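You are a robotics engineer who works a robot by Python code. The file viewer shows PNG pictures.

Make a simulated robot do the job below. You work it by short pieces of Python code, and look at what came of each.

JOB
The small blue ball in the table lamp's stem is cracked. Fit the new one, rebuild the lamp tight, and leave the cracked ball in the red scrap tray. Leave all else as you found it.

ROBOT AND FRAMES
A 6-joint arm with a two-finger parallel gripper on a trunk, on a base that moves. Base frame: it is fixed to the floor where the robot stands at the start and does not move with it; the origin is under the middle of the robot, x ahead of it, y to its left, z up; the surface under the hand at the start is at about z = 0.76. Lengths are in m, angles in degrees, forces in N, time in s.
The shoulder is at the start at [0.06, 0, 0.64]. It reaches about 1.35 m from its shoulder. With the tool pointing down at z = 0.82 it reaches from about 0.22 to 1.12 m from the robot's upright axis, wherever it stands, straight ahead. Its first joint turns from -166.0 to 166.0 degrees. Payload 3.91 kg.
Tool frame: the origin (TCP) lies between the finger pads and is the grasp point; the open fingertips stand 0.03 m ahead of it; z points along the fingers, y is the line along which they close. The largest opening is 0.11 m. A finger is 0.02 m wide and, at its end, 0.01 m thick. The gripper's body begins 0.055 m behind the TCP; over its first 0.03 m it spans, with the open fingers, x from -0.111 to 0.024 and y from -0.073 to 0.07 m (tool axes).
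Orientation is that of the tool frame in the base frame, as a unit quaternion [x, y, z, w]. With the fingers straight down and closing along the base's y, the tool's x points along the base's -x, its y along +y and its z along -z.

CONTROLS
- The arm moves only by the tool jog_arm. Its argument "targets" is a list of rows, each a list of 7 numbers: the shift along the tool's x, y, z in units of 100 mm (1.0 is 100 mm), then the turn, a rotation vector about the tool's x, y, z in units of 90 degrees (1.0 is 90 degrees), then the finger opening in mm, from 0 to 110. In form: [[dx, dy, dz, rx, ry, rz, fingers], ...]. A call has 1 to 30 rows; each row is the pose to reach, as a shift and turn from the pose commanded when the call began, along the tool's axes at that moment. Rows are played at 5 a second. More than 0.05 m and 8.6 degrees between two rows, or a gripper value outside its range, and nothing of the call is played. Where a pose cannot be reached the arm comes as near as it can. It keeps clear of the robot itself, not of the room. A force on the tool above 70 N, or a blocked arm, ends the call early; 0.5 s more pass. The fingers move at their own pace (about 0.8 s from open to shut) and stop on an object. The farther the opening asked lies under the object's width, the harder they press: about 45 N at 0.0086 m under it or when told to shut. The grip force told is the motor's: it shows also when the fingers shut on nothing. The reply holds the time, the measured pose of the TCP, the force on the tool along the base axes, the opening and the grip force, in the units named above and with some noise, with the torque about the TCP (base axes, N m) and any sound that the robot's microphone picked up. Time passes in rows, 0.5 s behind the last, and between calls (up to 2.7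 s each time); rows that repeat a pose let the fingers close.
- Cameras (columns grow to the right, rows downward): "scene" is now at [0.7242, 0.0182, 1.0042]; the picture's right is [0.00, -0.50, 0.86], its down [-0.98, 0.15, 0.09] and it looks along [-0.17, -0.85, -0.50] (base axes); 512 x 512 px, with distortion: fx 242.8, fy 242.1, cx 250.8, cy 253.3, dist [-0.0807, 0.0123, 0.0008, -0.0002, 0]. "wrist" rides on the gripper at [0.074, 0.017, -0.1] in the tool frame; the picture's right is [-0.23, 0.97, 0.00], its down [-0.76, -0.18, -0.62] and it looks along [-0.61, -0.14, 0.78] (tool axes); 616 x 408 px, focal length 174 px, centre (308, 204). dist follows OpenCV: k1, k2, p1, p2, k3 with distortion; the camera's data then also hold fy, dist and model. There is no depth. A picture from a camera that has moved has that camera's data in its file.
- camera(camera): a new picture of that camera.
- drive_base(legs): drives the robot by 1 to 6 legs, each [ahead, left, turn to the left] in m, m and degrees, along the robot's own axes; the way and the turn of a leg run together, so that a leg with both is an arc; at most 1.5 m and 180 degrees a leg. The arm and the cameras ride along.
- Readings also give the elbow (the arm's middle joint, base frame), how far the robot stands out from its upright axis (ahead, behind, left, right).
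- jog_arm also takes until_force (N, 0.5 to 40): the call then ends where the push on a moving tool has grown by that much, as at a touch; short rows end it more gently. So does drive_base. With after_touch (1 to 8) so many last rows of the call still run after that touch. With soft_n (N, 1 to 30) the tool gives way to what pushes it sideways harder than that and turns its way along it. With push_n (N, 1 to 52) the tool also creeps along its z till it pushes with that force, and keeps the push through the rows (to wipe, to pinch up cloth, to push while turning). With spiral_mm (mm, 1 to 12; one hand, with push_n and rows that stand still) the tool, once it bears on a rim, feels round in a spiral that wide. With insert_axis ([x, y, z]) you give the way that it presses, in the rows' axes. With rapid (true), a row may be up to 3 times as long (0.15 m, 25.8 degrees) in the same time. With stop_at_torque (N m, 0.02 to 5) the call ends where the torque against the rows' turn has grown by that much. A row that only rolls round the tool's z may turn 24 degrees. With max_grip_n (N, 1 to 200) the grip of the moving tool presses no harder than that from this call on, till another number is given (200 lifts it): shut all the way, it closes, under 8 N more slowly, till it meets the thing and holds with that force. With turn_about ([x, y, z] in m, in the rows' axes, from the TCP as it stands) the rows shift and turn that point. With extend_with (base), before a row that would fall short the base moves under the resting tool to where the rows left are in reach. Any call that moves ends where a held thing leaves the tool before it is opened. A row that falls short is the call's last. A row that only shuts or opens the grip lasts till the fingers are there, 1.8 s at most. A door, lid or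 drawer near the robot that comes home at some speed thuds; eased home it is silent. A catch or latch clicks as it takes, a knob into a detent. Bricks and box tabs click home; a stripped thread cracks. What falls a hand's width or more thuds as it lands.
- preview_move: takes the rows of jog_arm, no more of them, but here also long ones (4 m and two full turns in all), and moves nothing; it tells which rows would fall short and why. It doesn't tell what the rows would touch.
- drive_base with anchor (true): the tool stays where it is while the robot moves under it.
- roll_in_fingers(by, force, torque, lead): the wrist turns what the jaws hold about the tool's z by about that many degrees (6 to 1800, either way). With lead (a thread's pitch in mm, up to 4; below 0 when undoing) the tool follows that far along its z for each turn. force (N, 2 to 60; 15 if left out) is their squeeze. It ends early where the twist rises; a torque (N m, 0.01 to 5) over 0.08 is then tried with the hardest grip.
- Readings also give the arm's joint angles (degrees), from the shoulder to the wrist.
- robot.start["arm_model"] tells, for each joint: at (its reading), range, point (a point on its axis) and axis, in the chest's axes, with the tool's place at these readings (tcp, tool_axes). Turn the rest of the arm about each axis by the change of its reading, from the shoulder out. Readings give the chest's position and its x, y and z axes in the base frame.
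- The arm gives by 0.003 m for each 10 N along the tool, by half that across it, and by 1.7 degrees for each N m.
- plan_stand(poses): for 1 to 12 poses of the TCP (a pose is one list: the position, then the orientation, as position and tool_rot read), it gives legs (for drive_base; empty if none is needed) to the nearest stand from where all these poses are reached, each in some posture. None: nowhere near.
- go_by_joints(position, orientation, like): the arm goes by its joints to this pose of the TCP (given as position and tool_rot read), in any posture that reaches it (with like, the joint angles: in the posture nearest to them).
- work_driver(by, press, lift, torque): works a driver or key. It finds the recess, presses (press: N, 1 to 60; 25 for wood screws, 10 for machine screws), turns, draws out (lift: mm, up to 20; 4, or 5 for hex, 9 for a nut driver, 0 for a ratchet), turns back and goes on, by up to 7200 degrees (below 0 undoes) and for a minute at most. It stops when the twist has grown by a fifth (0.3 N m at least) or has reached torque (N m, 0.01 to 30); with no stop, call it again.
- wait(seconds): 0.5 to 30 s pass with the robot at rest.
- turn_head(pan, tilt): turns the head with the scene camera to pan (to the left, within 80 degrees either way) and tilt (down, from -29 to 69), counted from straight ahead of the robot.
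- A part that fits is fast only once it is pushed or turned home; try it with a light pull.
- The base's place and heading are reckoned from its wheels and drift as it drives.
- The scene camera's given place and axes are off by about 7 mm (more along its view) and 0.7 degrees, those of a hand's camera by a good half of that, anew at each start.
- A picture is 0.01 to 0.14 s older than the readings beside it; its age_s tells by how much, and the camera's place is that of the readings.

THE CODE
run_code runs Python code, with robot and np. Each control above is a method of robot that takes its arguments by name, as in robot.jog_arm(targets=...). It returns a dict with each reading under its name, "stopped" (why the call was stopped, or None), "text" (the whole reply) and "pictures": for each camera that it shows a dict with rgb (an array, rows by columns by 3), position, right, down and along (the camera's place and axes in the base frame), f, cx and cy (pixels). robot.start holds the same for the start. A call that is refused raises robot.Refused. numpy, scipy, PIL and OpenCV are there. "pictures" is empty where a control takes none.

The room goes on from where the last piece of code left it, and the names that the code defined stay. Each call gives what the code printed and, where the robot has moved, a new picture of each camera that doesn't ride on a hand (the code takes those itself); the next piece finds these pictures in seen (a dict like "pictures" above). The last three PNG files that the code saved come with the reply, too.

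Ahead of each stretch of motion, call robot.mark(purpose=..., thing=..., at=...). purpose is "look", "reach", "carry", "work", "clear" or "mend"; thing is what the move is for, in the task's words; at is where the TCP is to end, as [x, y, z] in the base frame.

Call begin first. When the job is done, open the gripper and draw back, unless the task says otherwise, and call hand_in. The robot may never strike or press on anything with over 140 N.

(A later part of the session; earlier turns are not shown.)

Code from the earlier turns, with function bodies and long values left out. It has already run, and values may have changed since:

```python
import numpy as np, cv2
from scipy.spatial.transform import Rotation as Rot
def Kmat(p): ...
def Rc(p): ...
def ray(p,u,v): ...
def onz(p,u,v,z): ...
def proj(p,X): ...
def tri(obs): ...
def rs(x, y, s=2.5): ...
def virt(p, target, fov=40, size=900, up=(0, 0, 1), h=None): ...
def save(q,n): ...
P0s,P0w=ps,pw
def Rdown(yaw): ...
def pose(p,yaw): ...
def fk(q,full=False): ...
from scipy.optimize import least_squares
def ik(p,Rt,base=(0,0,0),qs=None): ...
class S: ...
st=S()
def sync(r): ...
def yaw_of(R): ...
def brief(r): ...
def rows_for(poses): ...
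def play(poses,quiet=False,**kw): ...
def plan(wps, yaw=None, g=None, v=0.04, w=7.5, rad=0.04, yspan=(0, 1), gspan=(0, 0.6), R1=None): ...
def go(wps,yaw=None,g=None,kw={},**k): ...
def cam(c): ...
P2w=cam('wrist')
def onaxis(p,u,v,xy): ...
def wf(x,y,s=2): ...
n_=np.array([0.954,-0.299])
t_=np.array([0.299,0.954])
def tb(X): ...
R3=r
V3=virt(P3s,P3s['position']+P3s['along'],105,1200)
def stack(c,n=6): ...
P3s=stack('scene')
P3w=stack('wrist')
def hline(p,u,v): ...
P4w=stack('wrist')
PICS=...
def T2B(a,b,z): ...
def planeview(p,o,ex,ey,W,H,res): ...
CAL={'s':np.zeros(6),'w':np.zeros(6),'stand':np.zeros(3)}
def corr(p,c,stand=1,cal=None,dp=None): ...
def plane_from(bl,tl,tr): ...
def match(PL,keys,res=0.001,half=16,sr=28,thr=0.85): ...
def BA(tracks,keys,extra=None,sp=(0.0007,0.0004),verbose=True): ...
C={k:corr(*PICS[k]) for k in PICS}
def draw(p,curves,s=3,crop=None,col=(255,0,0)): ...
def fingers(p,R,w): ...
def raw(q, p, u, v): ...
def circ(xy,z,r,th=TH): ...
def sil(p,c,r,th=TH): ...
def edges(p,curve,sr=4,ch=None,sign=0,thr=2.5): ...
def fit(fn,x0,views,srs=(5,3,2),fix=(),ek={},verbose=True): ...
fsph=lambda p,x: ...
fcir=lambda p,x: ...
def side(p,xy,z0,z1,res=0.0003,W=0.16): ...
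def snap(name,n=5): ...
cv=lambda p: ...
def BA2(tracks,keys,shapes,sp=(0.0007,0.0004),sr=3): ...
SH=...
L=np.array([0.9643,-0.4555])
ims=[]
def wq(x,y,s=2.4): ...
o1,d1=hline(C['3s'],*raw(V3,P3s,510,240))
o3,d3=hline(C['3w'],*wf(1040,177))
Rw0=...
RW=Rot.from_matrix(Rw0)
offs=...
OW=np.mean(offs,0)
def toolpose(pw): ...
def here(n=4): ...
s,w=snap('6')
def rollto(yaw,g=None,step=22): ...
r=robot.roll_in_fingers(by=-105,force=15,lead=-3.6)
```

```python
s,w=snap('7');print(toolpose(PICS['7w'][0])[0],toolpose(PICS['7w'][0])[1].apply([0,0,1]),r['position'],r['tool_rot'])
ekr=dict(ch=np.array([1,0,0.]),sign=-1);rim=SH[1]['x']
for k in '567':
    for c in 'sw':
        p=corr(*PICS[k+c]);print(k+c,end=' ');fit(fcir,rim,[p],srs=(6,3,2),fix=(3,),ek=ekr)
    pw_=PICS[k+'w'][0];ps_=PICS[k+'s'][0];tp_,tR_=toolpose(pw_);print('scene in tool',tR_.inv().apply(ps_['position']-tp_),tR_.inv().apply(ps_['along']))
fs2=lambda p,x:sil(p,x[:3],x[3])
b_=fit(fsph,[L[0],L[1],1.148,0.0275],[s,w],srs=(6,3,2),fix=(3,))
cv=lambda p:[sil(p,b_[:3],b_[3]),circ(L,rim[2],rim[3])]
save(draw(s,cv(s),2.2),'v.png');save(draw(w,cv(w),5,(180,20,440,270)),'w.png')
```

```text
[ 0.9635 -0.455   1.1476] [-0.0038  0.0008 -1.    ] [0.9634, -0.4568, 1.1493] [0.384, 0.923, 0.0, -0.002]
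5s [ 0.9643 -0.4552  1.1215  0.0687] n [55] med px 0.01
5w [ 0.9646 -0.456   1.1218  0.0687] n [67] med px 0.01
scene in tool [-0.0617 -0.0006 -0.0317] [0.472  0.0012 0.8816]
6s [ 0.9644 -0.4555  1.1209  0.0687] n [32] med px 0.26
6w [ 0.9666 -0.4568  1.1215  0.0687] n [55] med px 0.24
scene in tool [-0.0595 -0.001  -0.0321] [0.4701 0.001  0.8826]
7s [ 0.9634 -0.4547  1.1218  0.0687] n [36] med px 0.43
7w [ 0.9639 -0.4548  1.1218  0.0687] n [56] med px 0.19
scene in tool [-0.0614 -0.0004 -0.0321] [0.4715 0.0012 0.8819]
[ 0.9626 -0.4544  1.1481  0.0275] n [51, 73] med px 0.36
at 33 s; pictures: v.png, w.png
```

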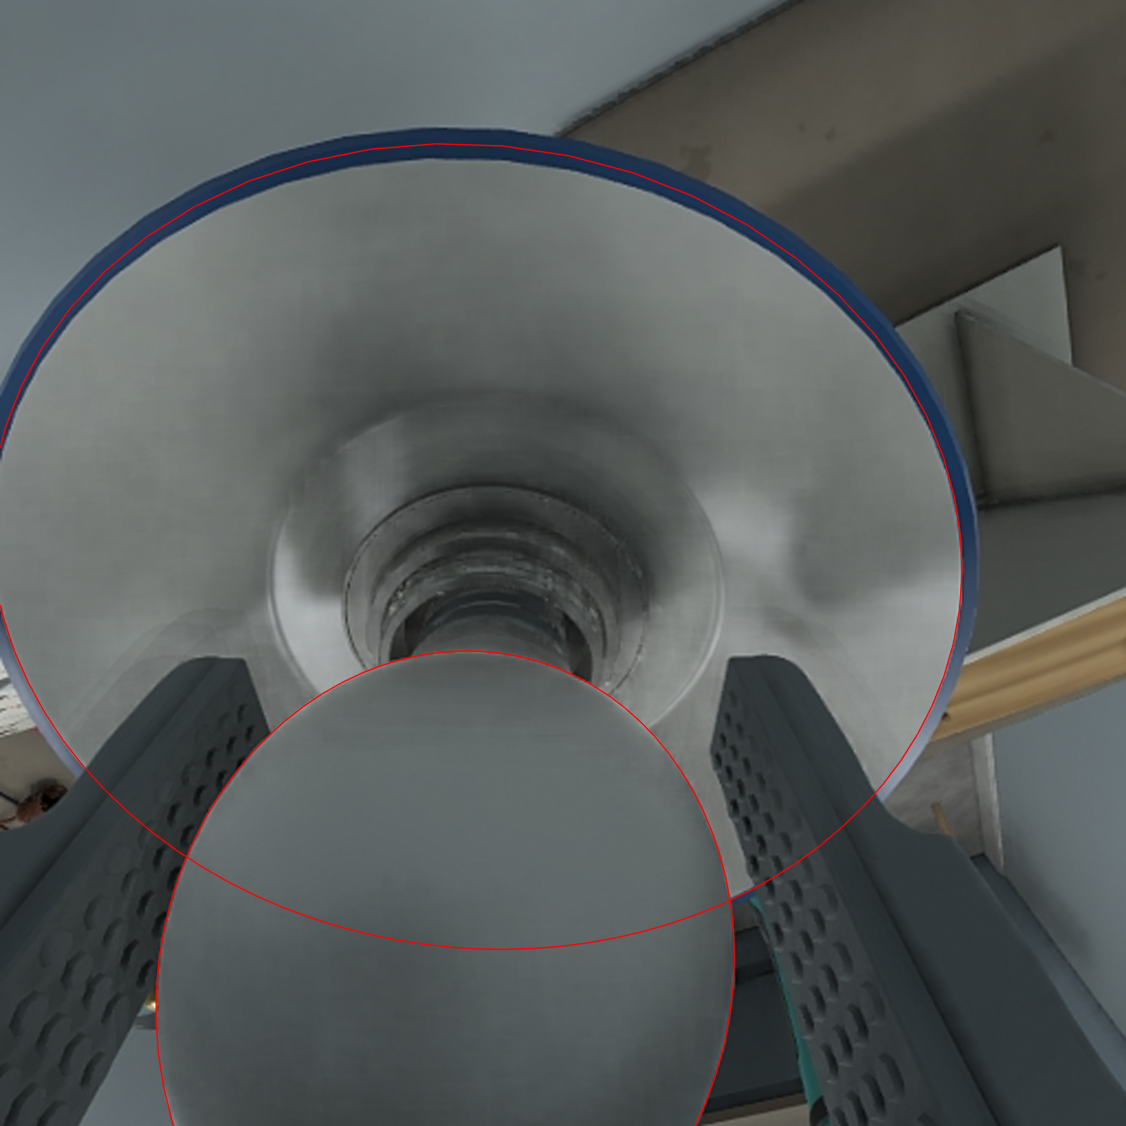

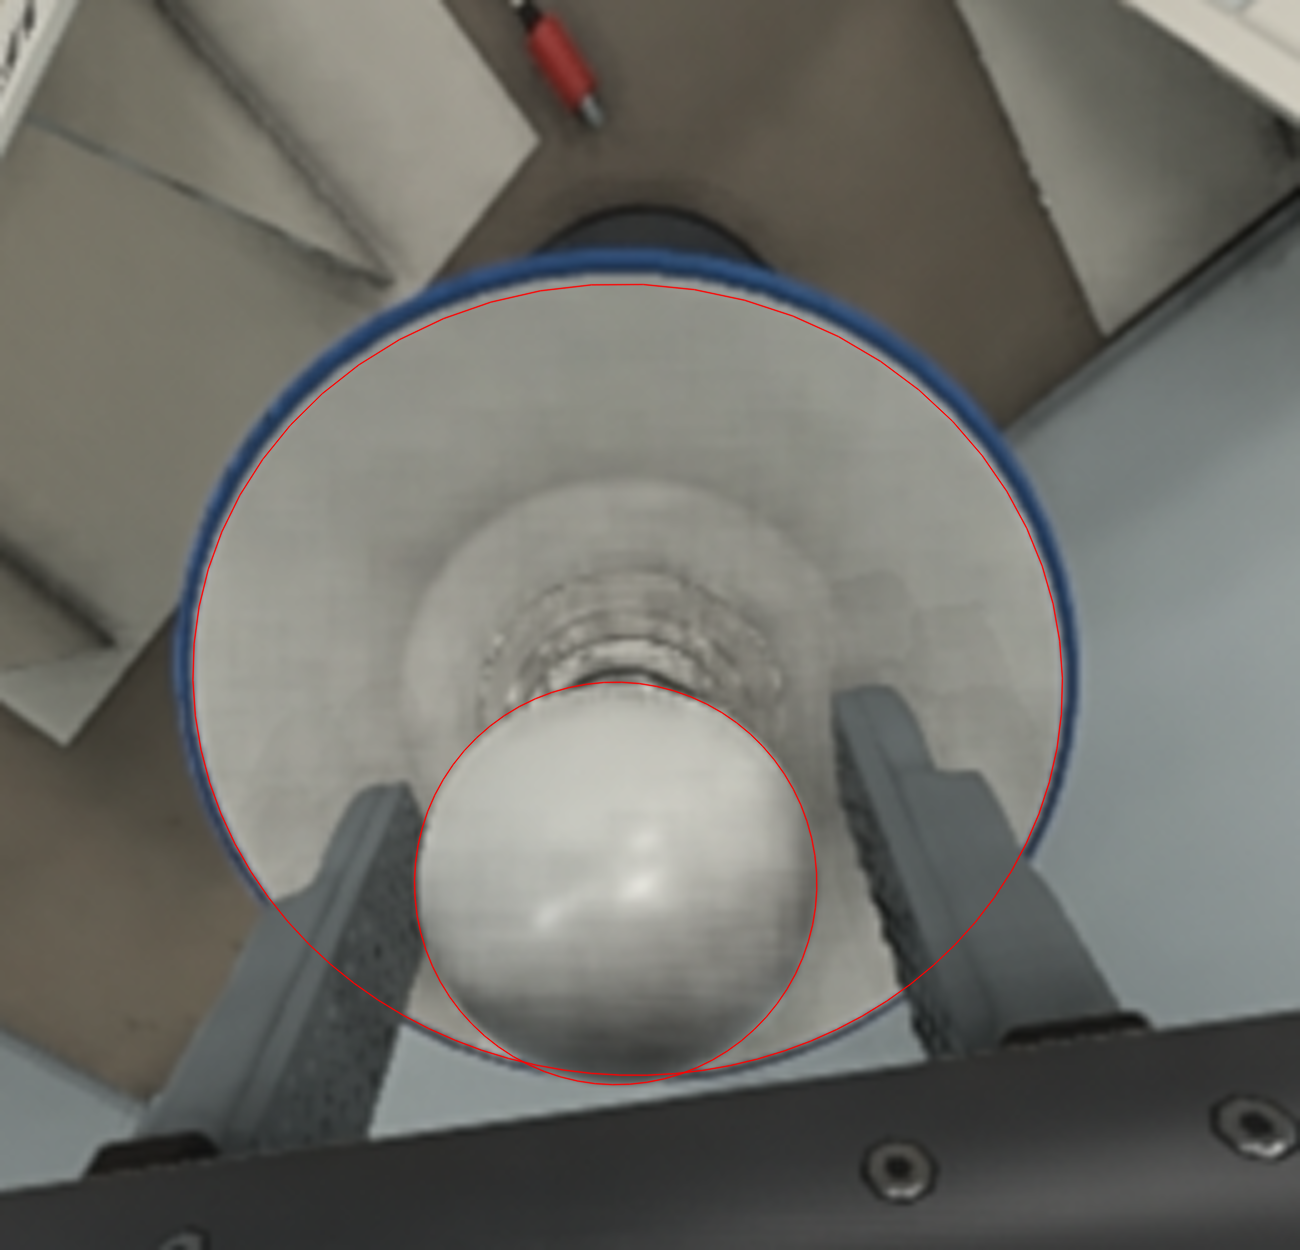

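```python
PICS['4w']=(P4w,'w',1)
READ={'0':(robot.start['position'],[0,1,0,0]),'2':([0.6008,0.0794,1.2011],[0,1,0,0]),'3':(R3['position'],R3['tool_rot']),'4':([0.7475,-0.3017,1.2023],[0.157,0.988,0,0]),'5':([0.9635,-0.4563,1.1812],(Rot.from_rotvec([0.002,-0.001,0])*Rdown(-150.1)).as_quat()),'6':([0.9643,-0.4543,1.1464],[0.5,0.866,-0.002,0.001]),'7':(r['position'],r['tool_rot'])}
MT={}
for c,ks in(('s','4567'),('w','0234567')):
    ps_=[];Rs=[]
    for k in ks:
        R=Rot.from_quat(READ[k][1]);p=PICS[k+c][0];ps_.append(R.inv().apply(p['position']-np.array(READ[k][0])));Rs.append(R.inv()*Rot.from_matrix(Rc(p)))
    Rm=Rot.concatenate(Rs).mean();print(c,np.array(ps_)*1000,np.array([(x*Rm.inv()).as_rotvec() for x in Rs])*1000,sep='\n')
    MT[c]=(np.mean(ps_,0),Rm)
NOM={c:MT[c] for c in MT}
TC={c:(NOM[c][0]+NOM[c][1].apply(CAL[c][3:]),NOM[c][1]*Rot.from_rotvec(CAL[c][:3])) for c in MT}
def place(p,c,pos=np.zeros(3),R=Rot.identity(),T=None):
    T=T or TC[c];q=dict(p);q['position']=np.array(pos)+R.apply(T[0]);q['right'],q['down'],q['along']=(R*T[1]).as_matrix().T;return q
I=Rot.identity()
ims=[draw(place(PICS[k+'s'][0],'s'),fingers(np.zeros(3),I,w_),3,(0,280,512,450)) for k,w_ in(('4',.11),('5',.0852),('7',.0684))]
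save(np.vstack(ims),'v.png')
```

```text
s
[[-61.506   -0.2461 -31.2   ]
 [-60.8298   0.1306 -32.0136]
 [-61.4159  -0.7104 -32.0694]
 [-60.2015   0.9186 -30.4241]]
[[-0.2788  1.502   1.2377]
 [-0.5513 -0.846  -0.3967]
 [ 1.1327 -0.7267 -1.0634]
 [-0.3026  0.0706  0.2224]]
w
[[  72.6      17.     -101.5   ]
 [  73.7      17.     -100.5   ]
 [  72.66     17.0714 -100.1   ]
 [  72.6517   17.3328 -100.1   ]
 [  74.4358   17.9997 -100.6837]
 [  71.4633   17.3239 -100.6104]
 [  74.6003   18.6384  -98.9538]]
[[-0.6677  1.7553  0.9776]
 [ 0.7535  0.8695 -1.8688]
 [-0.7606  0.3356  0.0729]
 [-0.565  -0.056   1.9508]
 [ 0.1951 -2.2465  0.3791]
 [ 0.9311  0.0778 -1.7259]
 [ 0.1135 -0.7357  0.2143]]
at 33 s; pictures: v.png
```

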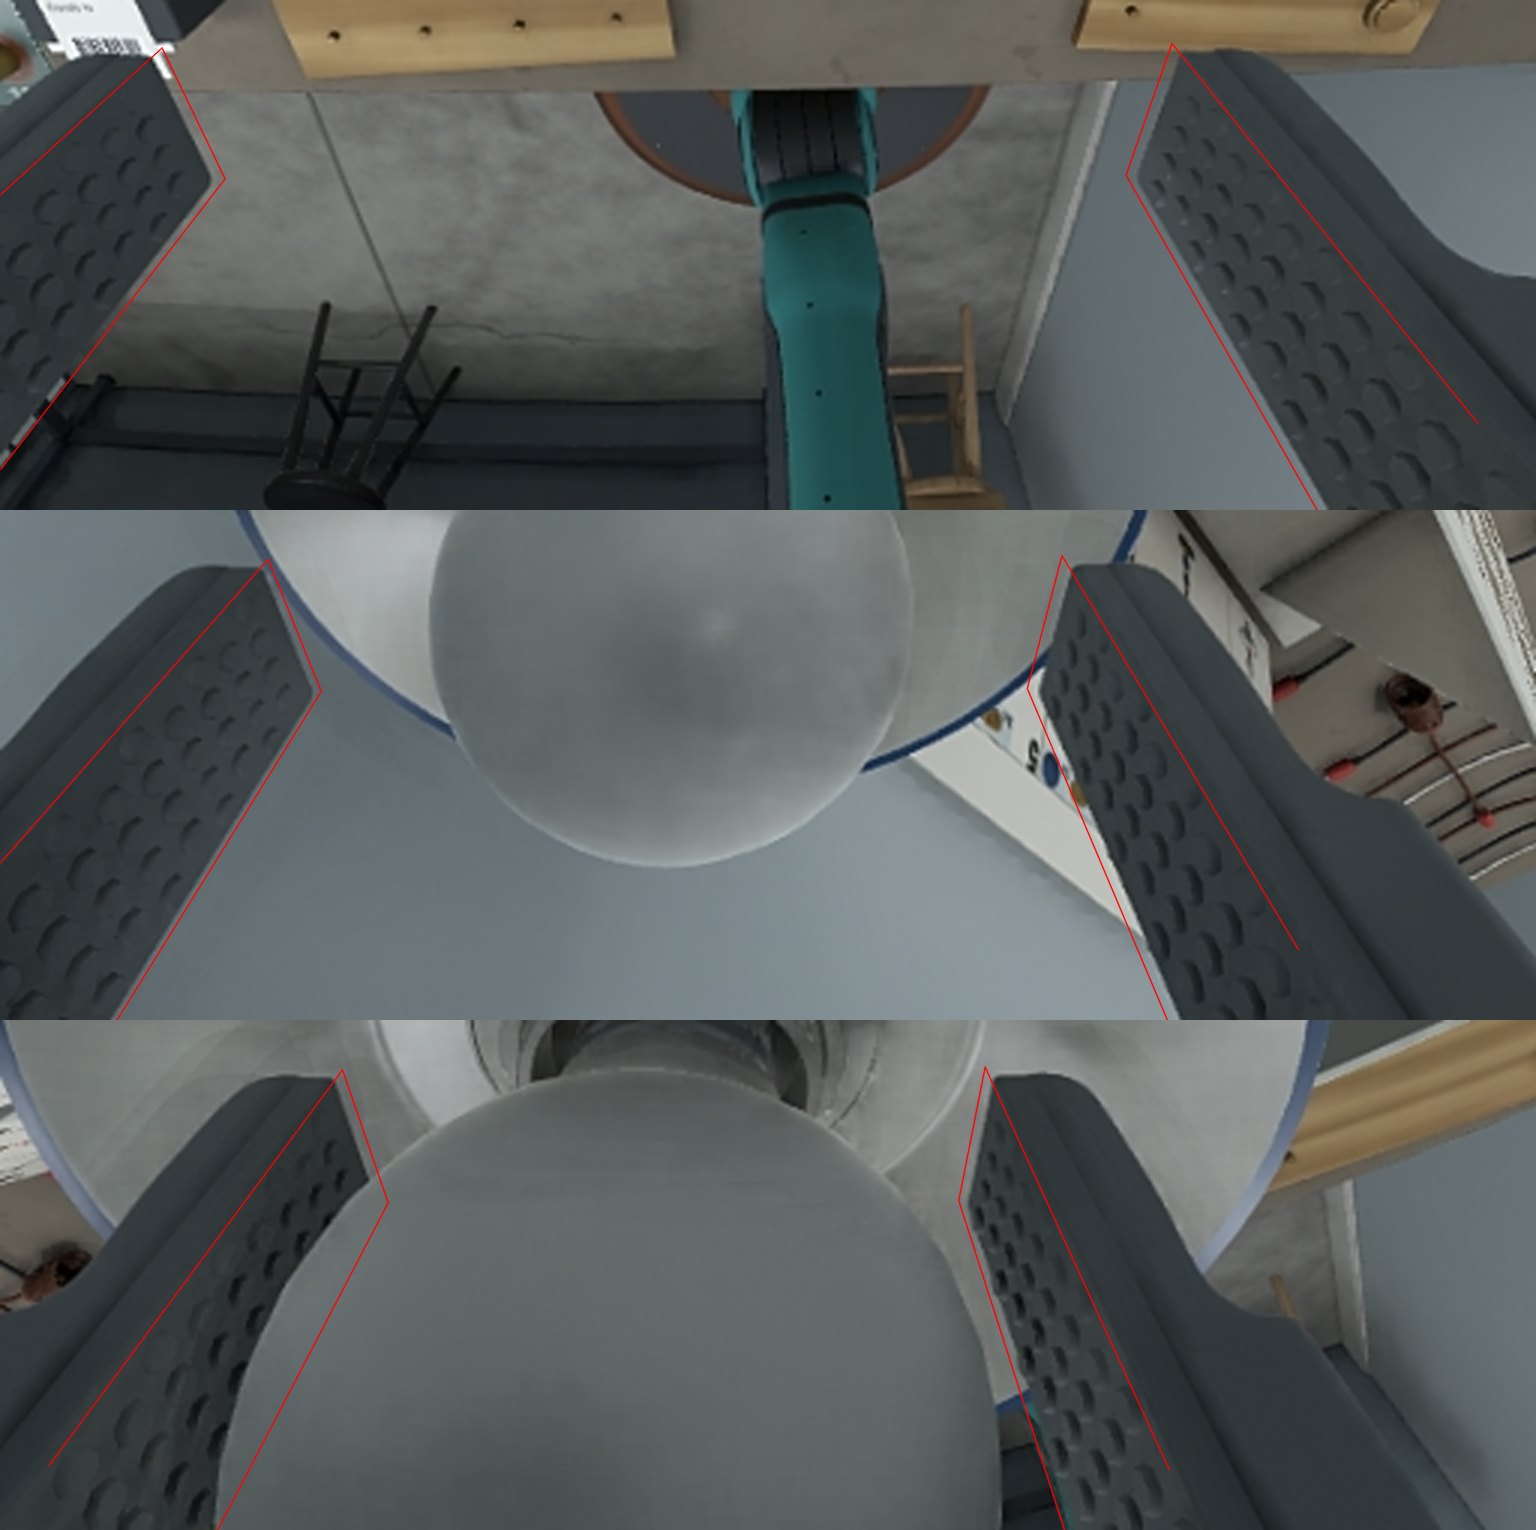

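```python
def fedges(c,w_,a,zt,dl):
    sx=1 if c=='s' else -1;out=[]
    for sy in(1,-1):
        y=sy*(w_/2+dl);u=np.linspace(0,1,14)[:,None]
        out.append(np.array([sx*a,y,-0.002])*(1-u)+np.array([sx*a,y,0.025])*u)
        u=np.linspace(0,1,8)[:,None]
        out.append(np.array([-0.007,y,zt])*(1-u)+np.array([0.007,y,zt])*u)
        u=np.linspace(0,1,5)[:,None]
        out.append(np.array([-sx*a,y+sy*0.001,zt])*(1-u)+np.array([-sx*a,y+sy*0.005,zt])*u)
    return out
FW={'0w':.11,'2w':.11,'3w':.11,'4s':.11,'5s':.085,'5w':.085,'6s':.0683,'7s':.0683,'7w':.0683,'6w':.0683}
def toT(k,X): R=Rot.from_quat(READ[k][1]);return R.inv().apply(np.array(X)-READ[k][0])
x=np.concatenate([np.zeros(12),[0.01,0.0288,0.0002]]+[np.r_[toT(k,rim[:3]),toT(k,np.r_[L,z]),0,0] for k,z in(('5',1.146),('6',1.147),('7',1.148))])
TC0=dict(TC)
def tcs(x): return {c:(TC0[c][0]+x[o+3:o+6],Rot.from_rotvec(x[o:o+3])*TC0[c][1]) for c,o in(('s',0),('w',6))}
def curves(x):
    T=tcs(x);out=[]
    for k,w_ in FW.items():
        p=place(PICS[k][0],k[1],T=T[k[1]])
        for e in fedges(k[1],w_,*x[12:15]): out.append((k+'f',p,e,{}))
    for i,k in enumerate('567'):
        y=x[15+8*i:23+8*i];up=Rot.from_quat(READ[k][1]).inv().apply([0,0,1]);Rr=Rot.from_rotvec([y[6],y[7],0])*Rot.align_vectors([-up],[[0,0,1]])[0]
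        for c in 'sw':
            p=place(PICS[k+c][0],c,T=T[c])
            out.append((k+c+'r',p,y[:3]+Rr.apply(circ([0,0],0,rim[3])),ekr));out.append((k+c+'b',p,sil(p,y[3:6],0.0275),{}))
    return out
for sr in(4,2.5,2):
    E=[edges(p,cu,sr,**ek) for _,p,cu,ek in curves(x)]
    def res_(x): return [((proj(p,cu)-q)*nr).sum(1)[ok] for (_,p,cu,ek),(q,nr,ok) in zip(curves(x),E)]
    def f(x): return np.concatenate(res_(x)+[x[:12]/np.tile([0.0012]*3+[0.0007]*3,2)*0.35,(x[12:15]-[0.01,0.029,0])/[0.0005,0.001,0.0005]*0.35]+[x[21+8*i:23+8*i]/0.003*.35 for i in range(3)])
    s=least_squares(f,x,loss='cauchy',f_scale=0.35,x_scale=1e-3);x=s.x
print(np.round(x*1000,2));d={}
for (n,*_),e in zip(curves(x),res_(x)): d.setdefault(n,[]).extend(e)
print({k:(len(v),round(float(np.median(np.abs(v))),2)) for k,v in d.items() if len(v)})
TC=tcs(x);FA,FZ,FD=x[12:15];print(TC['s'][0],TC['w'][0])
save(np.vstack([draw(place(PICS[k][0],'w'),fedges('w',FW[k],FA,FZ,FD),6,(190,135,440,260)) for k in('0w','5w')]),'w.png')
```

```text
[ -0.77   0.65  -1.18  -0.22   0.06  -0.12   1.31  -0.11   0.29   0.83
   0.06   0.07   9.66  29.1    0.87   0.88  -0.53  60.05   0.9   -0.67
  35.41   0.02   0.67  -0.78   1.06  25.26  -1.11   1.34  -0.22  14.58
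  15.56   0.64   0.38  26.63   1.25   0.2    0.1   -4.37 -16.42]
{'0wf': (54, 0.23), '2wf': (54, 0.21), '3wf': (54, 0.23), '4sf': (53, 0.17), '5sf': (54, 0.79), '5wf': (54, 0.19), '6sf': (37, 0.18), '7sf': (39, 0.16), '7wf': (53, 0.22), '6wf': (54, 0.23), '5sr': (56, 0.04), '5sb': (73, 0.24), '5wr': (66, 0.2), '5wb': (73, 0.39), '6sr': (40, 0.17), '6sb': (51, 0.21), '6wr': (55, 0.17), '6wb': (72, 0.28), '7sr': (37, 0.06), '7sb': (52, 0.24), '7wr': (58, 0.18), '7wb': (72, 0.21)}
[-0.0575 -0.0088 -0.0313] [ 0.0717  0.0202 -0.0981]
at 33 s; pictures: w.png
```

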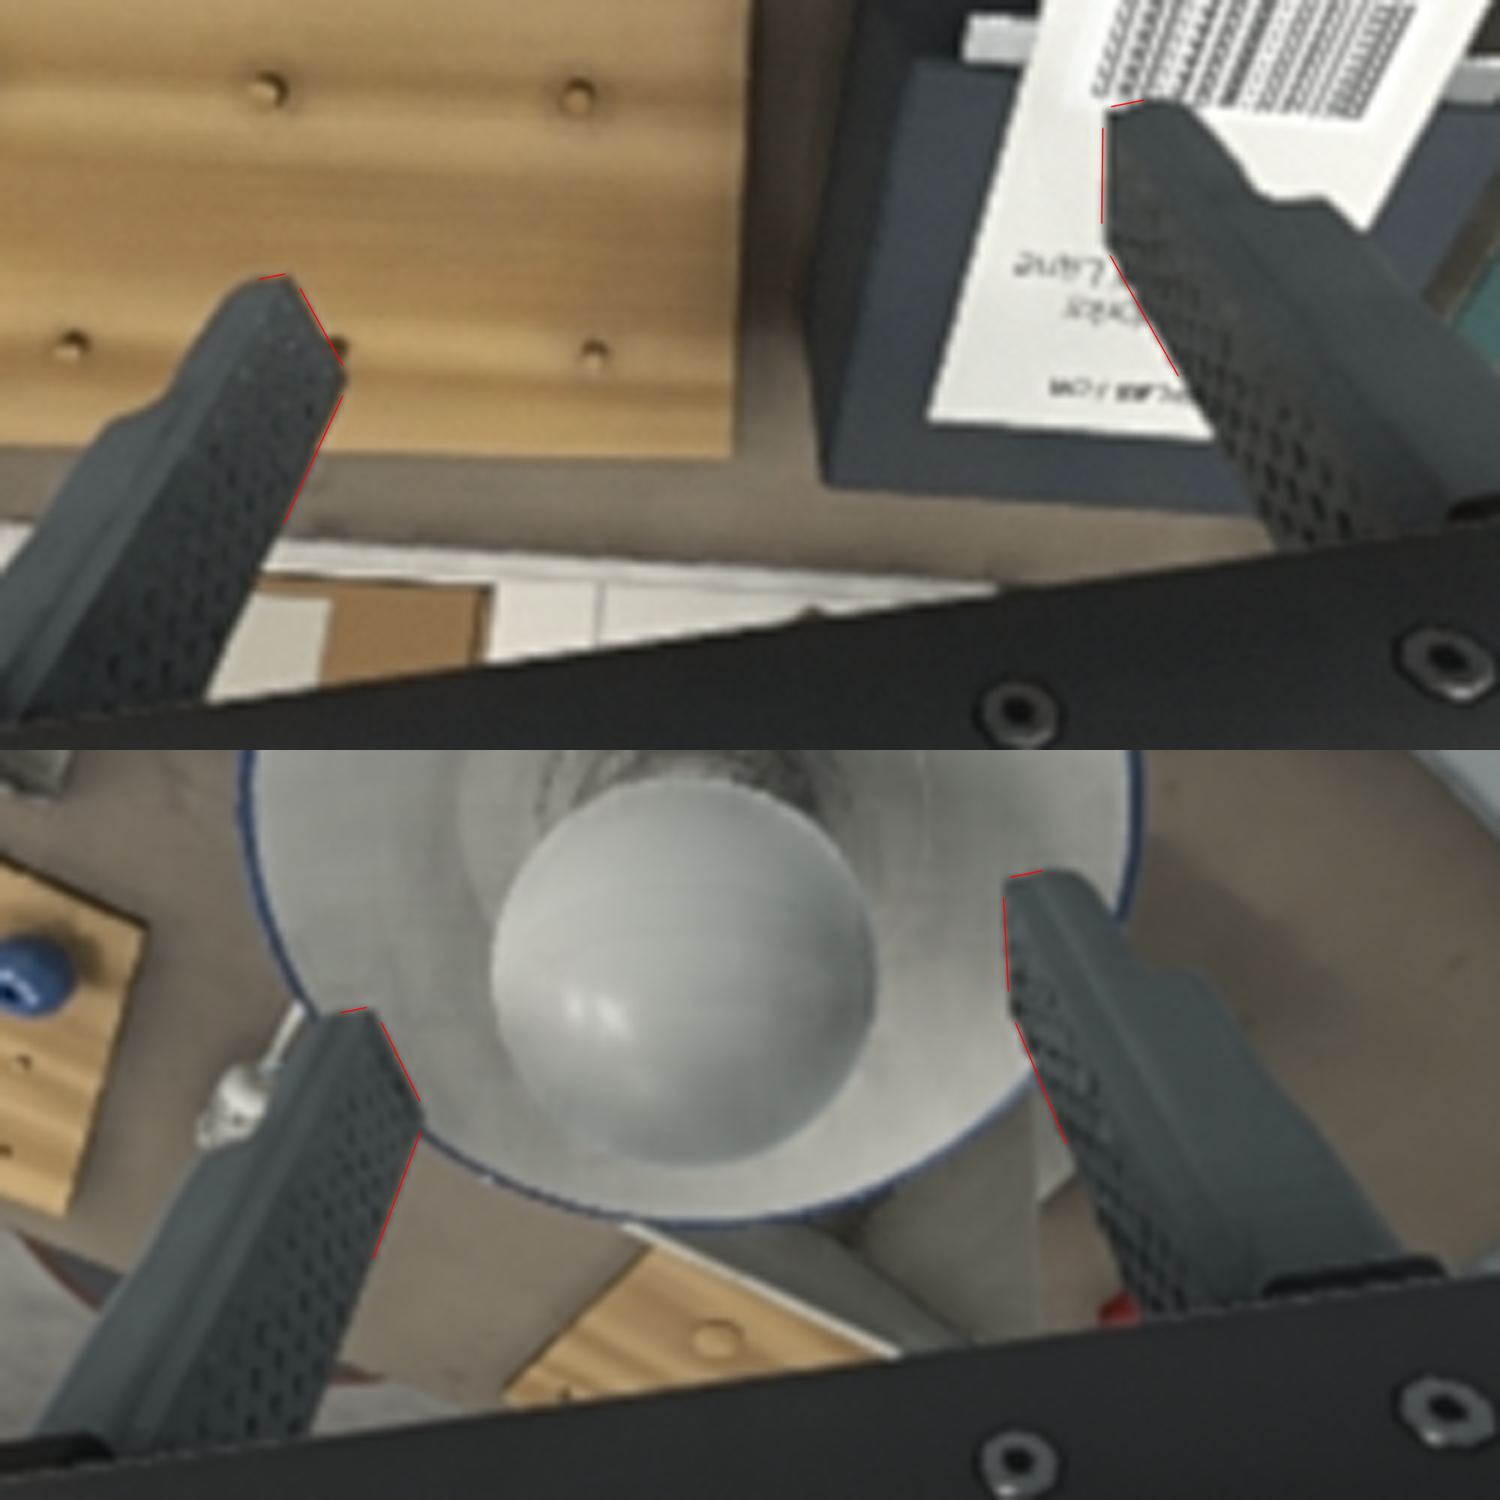

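```python
def fcirt(p,x): return x[:3]+Rot.from_rotvec([x[4],x[5],0]).apply(circ([0,0],0,x[3]))
def wc(k,c): return place(PICS[k+c][0],c,READ[k][0],Rot.from_quat(READ[k][1]))
for k in '567':
    for vs in('s','w','sw'):
        print(k,vs,end=' ');y=fit(fcirt,np.r_[rim,0,0],[wc(k,c) for c in vs],srs=(5,3,2),fix=(3,),ek=ekr)
ims=[]
for k in '567':
    row=[]
    for c in 'sw':
        im,_,_=planeview(wc(k,c),np.r_[L+[0.08,0.08],1.1214],np.array([0,-1.,0]),np.array([-1.,0,0]),0.16,0.16,0.00028);im=im.copy()
        cv2.circle(im,(int(0.08/0.00028),)*2,int(0.0687/0.00028),(255,0,0),1);row.append(im)
    ims.append(np.vstack(row))
save(np.hstack(ims),'v.png')
```

```text
5 s [ 0.964  -0.4552  1.1212  0.0687 -0.0006 -0.0011] n [55] med px 0.02
5 w [ 0.9641 -0.4554  1.1216  0.0687 -0.0009 -0.0106] n [68] med px 0.01
5 sw [ 0.9641 -0.4553  1.1211  0.0687  0.0005 -0.0008] n [56, 66] med px 0.18
6 s [ 0.9655 -0.4546  1.1211  0.0687  0.0048  0.0185] n [40] med px 0.05
6 w [ 0.9657 -0.4545  1.1213  0.0687  0.0078  0.0251] n [54] med px 0.01
6 sw [ 0.9656 -0.4546  1.1211  0.0687  0.006   0.0202] n [39, 54] med px 0.16
7 s [ 0.963  -0.4561  1.1226  0.0687 -0.0102 -0.019 ] n [38] med px 0.14
7 w [ 0.9632 -0.456   1.1229  0.0687 -0.0049 -0.0083] n [56] med px 0.01
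7 sw [ 0.9631 -0.456   1.1227  0.0687 -0.0085 -0.015 ] n [39, 56] med px 0.19
at 33 s; pictures: v.png
```

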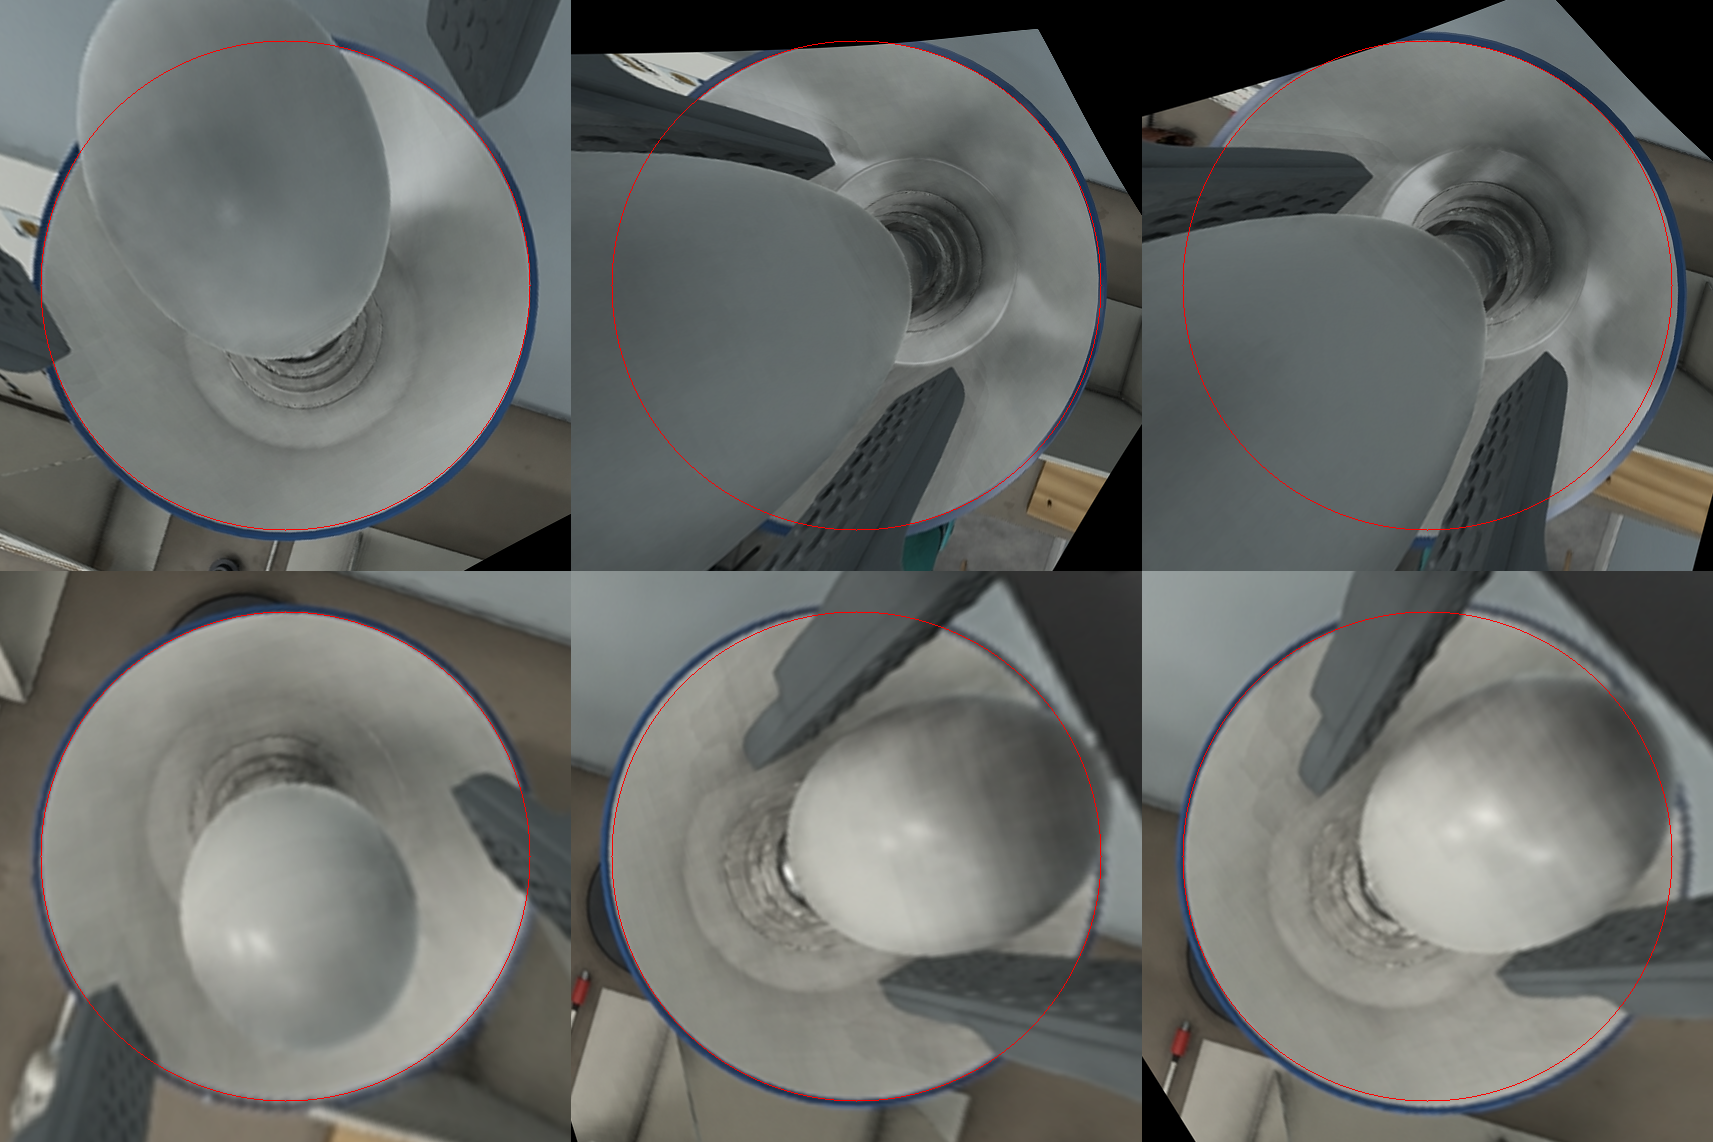

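```python
def fused(r=None):
    r=r or st.last;P=[np.array(r['position'])];Rs=[Rot.from_quat(r['tool_rot'])]
    for c,nm in(('s','scene'),('w','wrist')):
        p=cam(nm);R=Rot.from_matrix(Rc(p))*NOM[c][1].inv();Rs.append(R)
        P.append(p['position'])
    R=Rot.concatenate(Rs).mean()
    P[1]=P[1]-R.apply(NOM['s'][0]);P[2]=P[2]-R.apply(NOM['w'][0])
    return np.mean(P,0),R
def here(r=None):
    if r is not None: st.last=r
    st.p,st.R=fused();return st.p.copy()
def look(name=None,n=5):
    p,R=fused();s=place(stack('scene',n),'s',p,R);w=place(stack('wrist',n),'w',p,R)
    s['tool']=w['tool']=(p,R)
    if name: C[name+'s'],C[name+'w']=s,w
    return s,w
def roll_rows(p0,y0,p1,y1,g,step=23,e=5):
    # roll from yaw y0 to y1; the small shift goes with the eased first and last rows
    sg=np.sign(y1-y0);a,b=y0+sg*e,y1-sg*e;n=int(np.ceil(abs(b-a)/step));pm=(np.array(p0)+np.array(p1))/2
    return [(pm,Rdown(a),g)]+[(pm,Rdown(a+(b-a)*(i+1)/n),g) for i in range(n)]+[(np.array(p1),Rdown(y1),g)]
def mf(r): return np.array(r.get('mean force',r['force']))
def undo_stroke(xy,z,pitch,gs,go_,y0=-155,y1=-52,pull=0.0015,back=True):
    rows=[];p0=np.r_[xy,z]
    if back:
        if st.g<go_-1: rows.append((st.p,st.R,go_))
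        rows+=roll_rows(st.p,yaw_of(st.R),p0,y0,go_);rows.append((p0,Rdown(y0),go_))
    rows.append((p0,Rdown(y0),gs))
    z1=z+pitch*(y1-y0)/360;p1=np.r_[xy,z1]
    rows+=roll_rows(p0,y0,p1,y1,gs);rows[-1]=(p1+[0,0,pull],Rdown(y1),gs)
    rows+=[rows[-1]]*3
    r=play(rows,quiet=True);print('z %.4f'%z1,'F',mf(r),'T',r['wrist_torque'],'w',r['gripper_width'],r['gripper_force'],r['position'],r['t'],r['stopped'],[l for l in r['text'].split('\n') if 'sound' in l or 'heard' in l])
    return z1,r
print(here(r),st.R.apply([0,0,1]));st.g=68
zb=1.148;bulb_turn=195
zb,r=undo_stroke(L,zb,0.00363,51.5,63);bulb_turn+=103
s,w=look('8')
rm=fit(fcirt,np.r_[rim,0,0],[s,w],fix=(3,),ek=ekr);b_=fit(fsph,[*L,zb,0.0275],[s,w],fix=(3,));print(s['tool'][0],b_[2]-rm[2])
```

```text
[ 0.9634 -0.4558  1.1485] [-0.0035  0.0014 -1.    ]
z 1.1490 F [-0.42  0.49 -2.88] T [-0.09, 0.08, 0.03] w 0.0536 10.2 [0.9642, -0.4553, 1.1491] 37.8 None []
[ 0.964  -0.4551  1.1216  0.0687  0.0004  0.005 ] n [46, 55] med px 0.16
[ 0.9641 -0.4551  1.1492  0.0275] n [51, 73] med px 0.25
[ 0.964  -0.455   1.1489] 0.027595940761903526
at 38 s; pictures: scene
```

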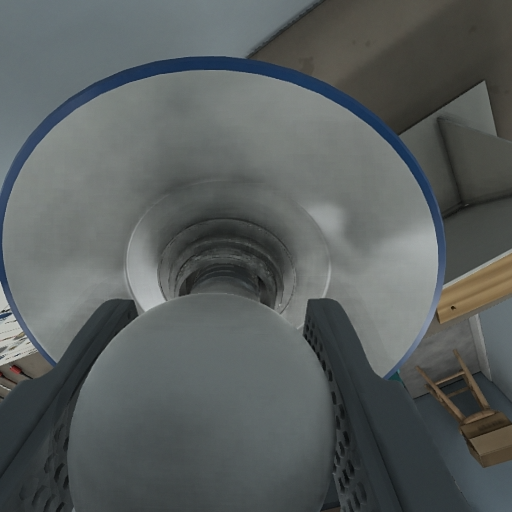

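```python
for i in range(10):
    zb,r=undo_stroke(L,zb,0.00363,51.5,63);bulb_turn+=103
    s,w=look(n=2)
    rm=fit(fcirt,np.r_[rim,0,0],[s,w],fix=(3,),ek=ekr,verbose=False);b_=fit(fsph,[*L,zb,0.0275],[s,w],fix=(3,),verbose=False)
    print('   turn',bulb_turn,'bulb over rim %.4f'%(b_[2]-rm[2]),rm[:3],b_[:3]-s['tool'][0])
    if r['stopped'] or mf(r)[2]>-1.4: break
```

```text
z 1.1501 F [-0.18 -0.55 -2.21] T [-0.03, -0.03, 0.02] w 0.0529 6.1 [0.9643, -0.4553, 1.1495] 43.1 None []
   turn 401 bulb over rim 0.0287 [ 0.9638 -0.4555  1.1216] [-0.0001  0.0002  0.001 ]
z 1.1511 F [-0.87  0.37 -1.11] T [-0.12, 0.09, 0.01] w 0.0535 8.1 [0.9628, -0.4548, 1.1504] 48.2 None []
   turn 504 bulb over rim 0.0297 [ 0.9637 -0.4554  1.1212] [ 0.0004 -0.0004  0.    ]
at 48 s; pictures: scene
```

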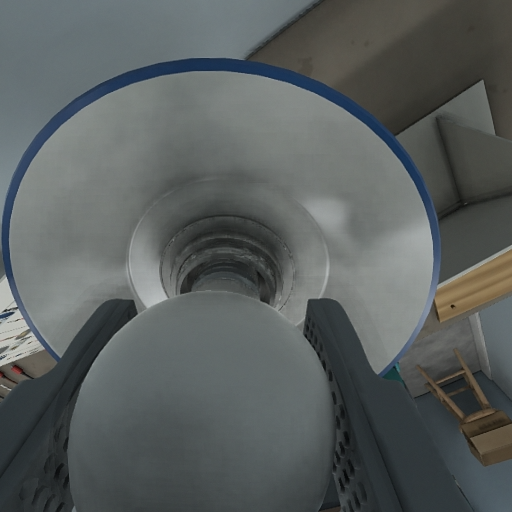

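```python
for i in range(10):
    zb,r=undo_stroke(L,zb,0.00363,50.5,63,pull=0.0025);bulb_turn+=103
    s,w=look(n=2)
    rm=fit(fcirt,np.r_[rim,0,0],[s,w],fix=(3,),ek=ekr,verbose=False);b_=fit(fsph,[*L,zb,0.0275],[s,w],fix=(3,),verbose=False)
    ex=b_[2]-rm[2]-(0.02464+bulb_turn/360*0.00363)
    print('   turn',bulb_turn,'excess %.4f'%ex,rm[:3],b_[:3]-s['tool'][0])
    if r['stopped'] or abs(ex)>0.0006: break
```

```text
z 1.1522 F [-3.15 -0.71 -5.49] T [-0.2, 0.23, -0.02] w 0.0526 10.3 [0.9632, -0.4549, 1.1509] 53.1 None []
   turn 607 excess -0.0000 [ 0.9643 -0.455   1.1211] [ 0.0001 -0.0001  0.0006]
z 1.1532 F [-1.61 -0.37 -5.69] T [-0.13, 0.1, -0.03] w 0.0526 12.6 [0.9653, -0.4549, 1.1534] 58.5 None []
   turn 710 excess -0.0000 [ 0.9648 -0.4545  1.122 ] [-0.0003  0.0004  0.0005]
z 1.1542 F [-2.34  0.35 -5.1 ] T [-0.14, 0.24, 0.03] w 0.0531 12.7 [0.9649, -0.455, 1.1536] 63.6 None []
   turn 813 excess -0.0000 [ 0.9645 -0.4551  1.1216] [ 0.0003 -0.0003  0.0009]
z 1.1553 F [-2.66  1.56 -3.52] T [-0.05, 0.15, 0.05] w 0.0527 11.4 [0.9656, -0.4557, 1.1538] 68.9 None []
   turn 916 excess 0.0000 [ 0.965  -0.4556  1.1213] [ 0.0007 -0.0008  0.0011]
z 1.1563 F [-1.47  1.91 -2.71] T [-0.15, 0.16, -0.02] w 0.0532 11.2 [0.9637, -0.4543, 1.1559] 74.3 None []
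   turn 1019 excess 0.0000 [ 0.9641 -0.4556  1.1217] [ 0.0007 -0.0009  0.0003]
z 1.1573 F [ 0.24  0.05 -0.46] T [-0.04, -0.02, 0.01] w 0.0531 13.0 [0.9641, -0.4541, 1.1579] 79.6 None []
   turn 1122 excess 0.0010 [ 0.964  -0.4547  1.1212] [ 0.0001 -0.0008 -0.0004]
at 80 s; pictures: scene
```

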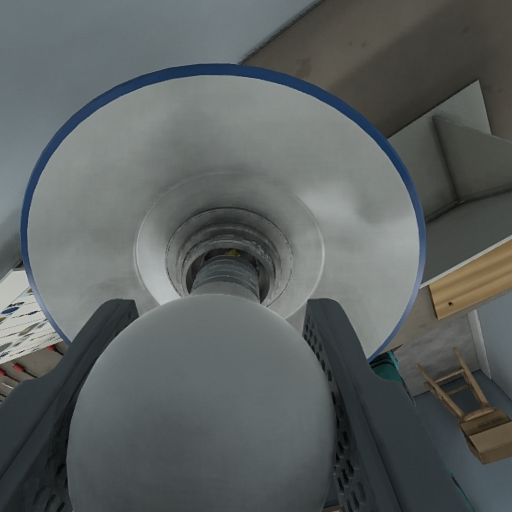

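```python
robot.mark(purpose='carry',thing='bulb',at=[L[0],L[1],1.203])
r=go([[L[0],L[1],1.203]],v=0.012)
s,w=look('9')
q=virt(s,np.r_[L,1.115],60,1000);q2=virt(w,np.r_[L,1.115],45,1000)
save(np.hstack([q['rgb'],q2['rgb']]),'v.png')
def top(p,c,z,W=0.1,res=0.0002):
    im,_,_=planeview(p,np.r_[np.array(c[:2])+[W/2,W/2],z],np.array([0,-1.,0]),np.array([-1.,0,0]),W,W,res);im=im.copy()
    m=int(W/2/res);cv2.drawMarker(im,(m,m),(255,0,0),cv2.MARKER_CROSS,14,1);return im
cup=tri([(C['3s'],272,382),(C['4s'],495.5,233),(C['3w'],*wf(1057,620))]);print(cup)
peg=tri([(C['3s'],188.5,474),(C['4s'],377,284),(C['2s'],280.5,403)]);print(peg)
boss=tri([(C['3s'],212,409),(C['4s'],415,238),(C['3w'],*wf(943,677))]);print(boss)
save(np.vstack([np.hstack([top(C[k],c[0],c[0][2],0.08) for k in('2s','3s','4s','3w')]) for c in(cup,peg,boss)]),'v2.png')
```

```text
t 81.3 p [0.9649, -0.4564, 1.202] yaw -52.2 z [-0.004 -0.003 -1.   ] F [0.0, -0.1, 0.4] T [0.01, -0.01, 0.0] w 0.0531 13.4 q [-0.1, 26.1, 0.0, 40.6, -0.2, 113.1, 34.2] stop None ["joints allow a turn about the tool's z of: [100.0, -170.0]"]
(array([ 0.4525, -0.7854,  0.7865]), [array([-0.2, -0.2]), array([0.1, 0.2]), array([-0.2,  0. ])])
(array([ 0.3965, -0.5176,  0.7751]), [array([-0.5,  0.1]), array([ 0.4, -0.2]), array([0.1, 0.3])])
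(array([ 0.4913, -0.6084,  0.7751]), [array([-0.7, -0.3]), array([0.2, 0.2]), array([-0.5, -0.1])])
at 81 s; pictures: scene, v.png, v2.png
```

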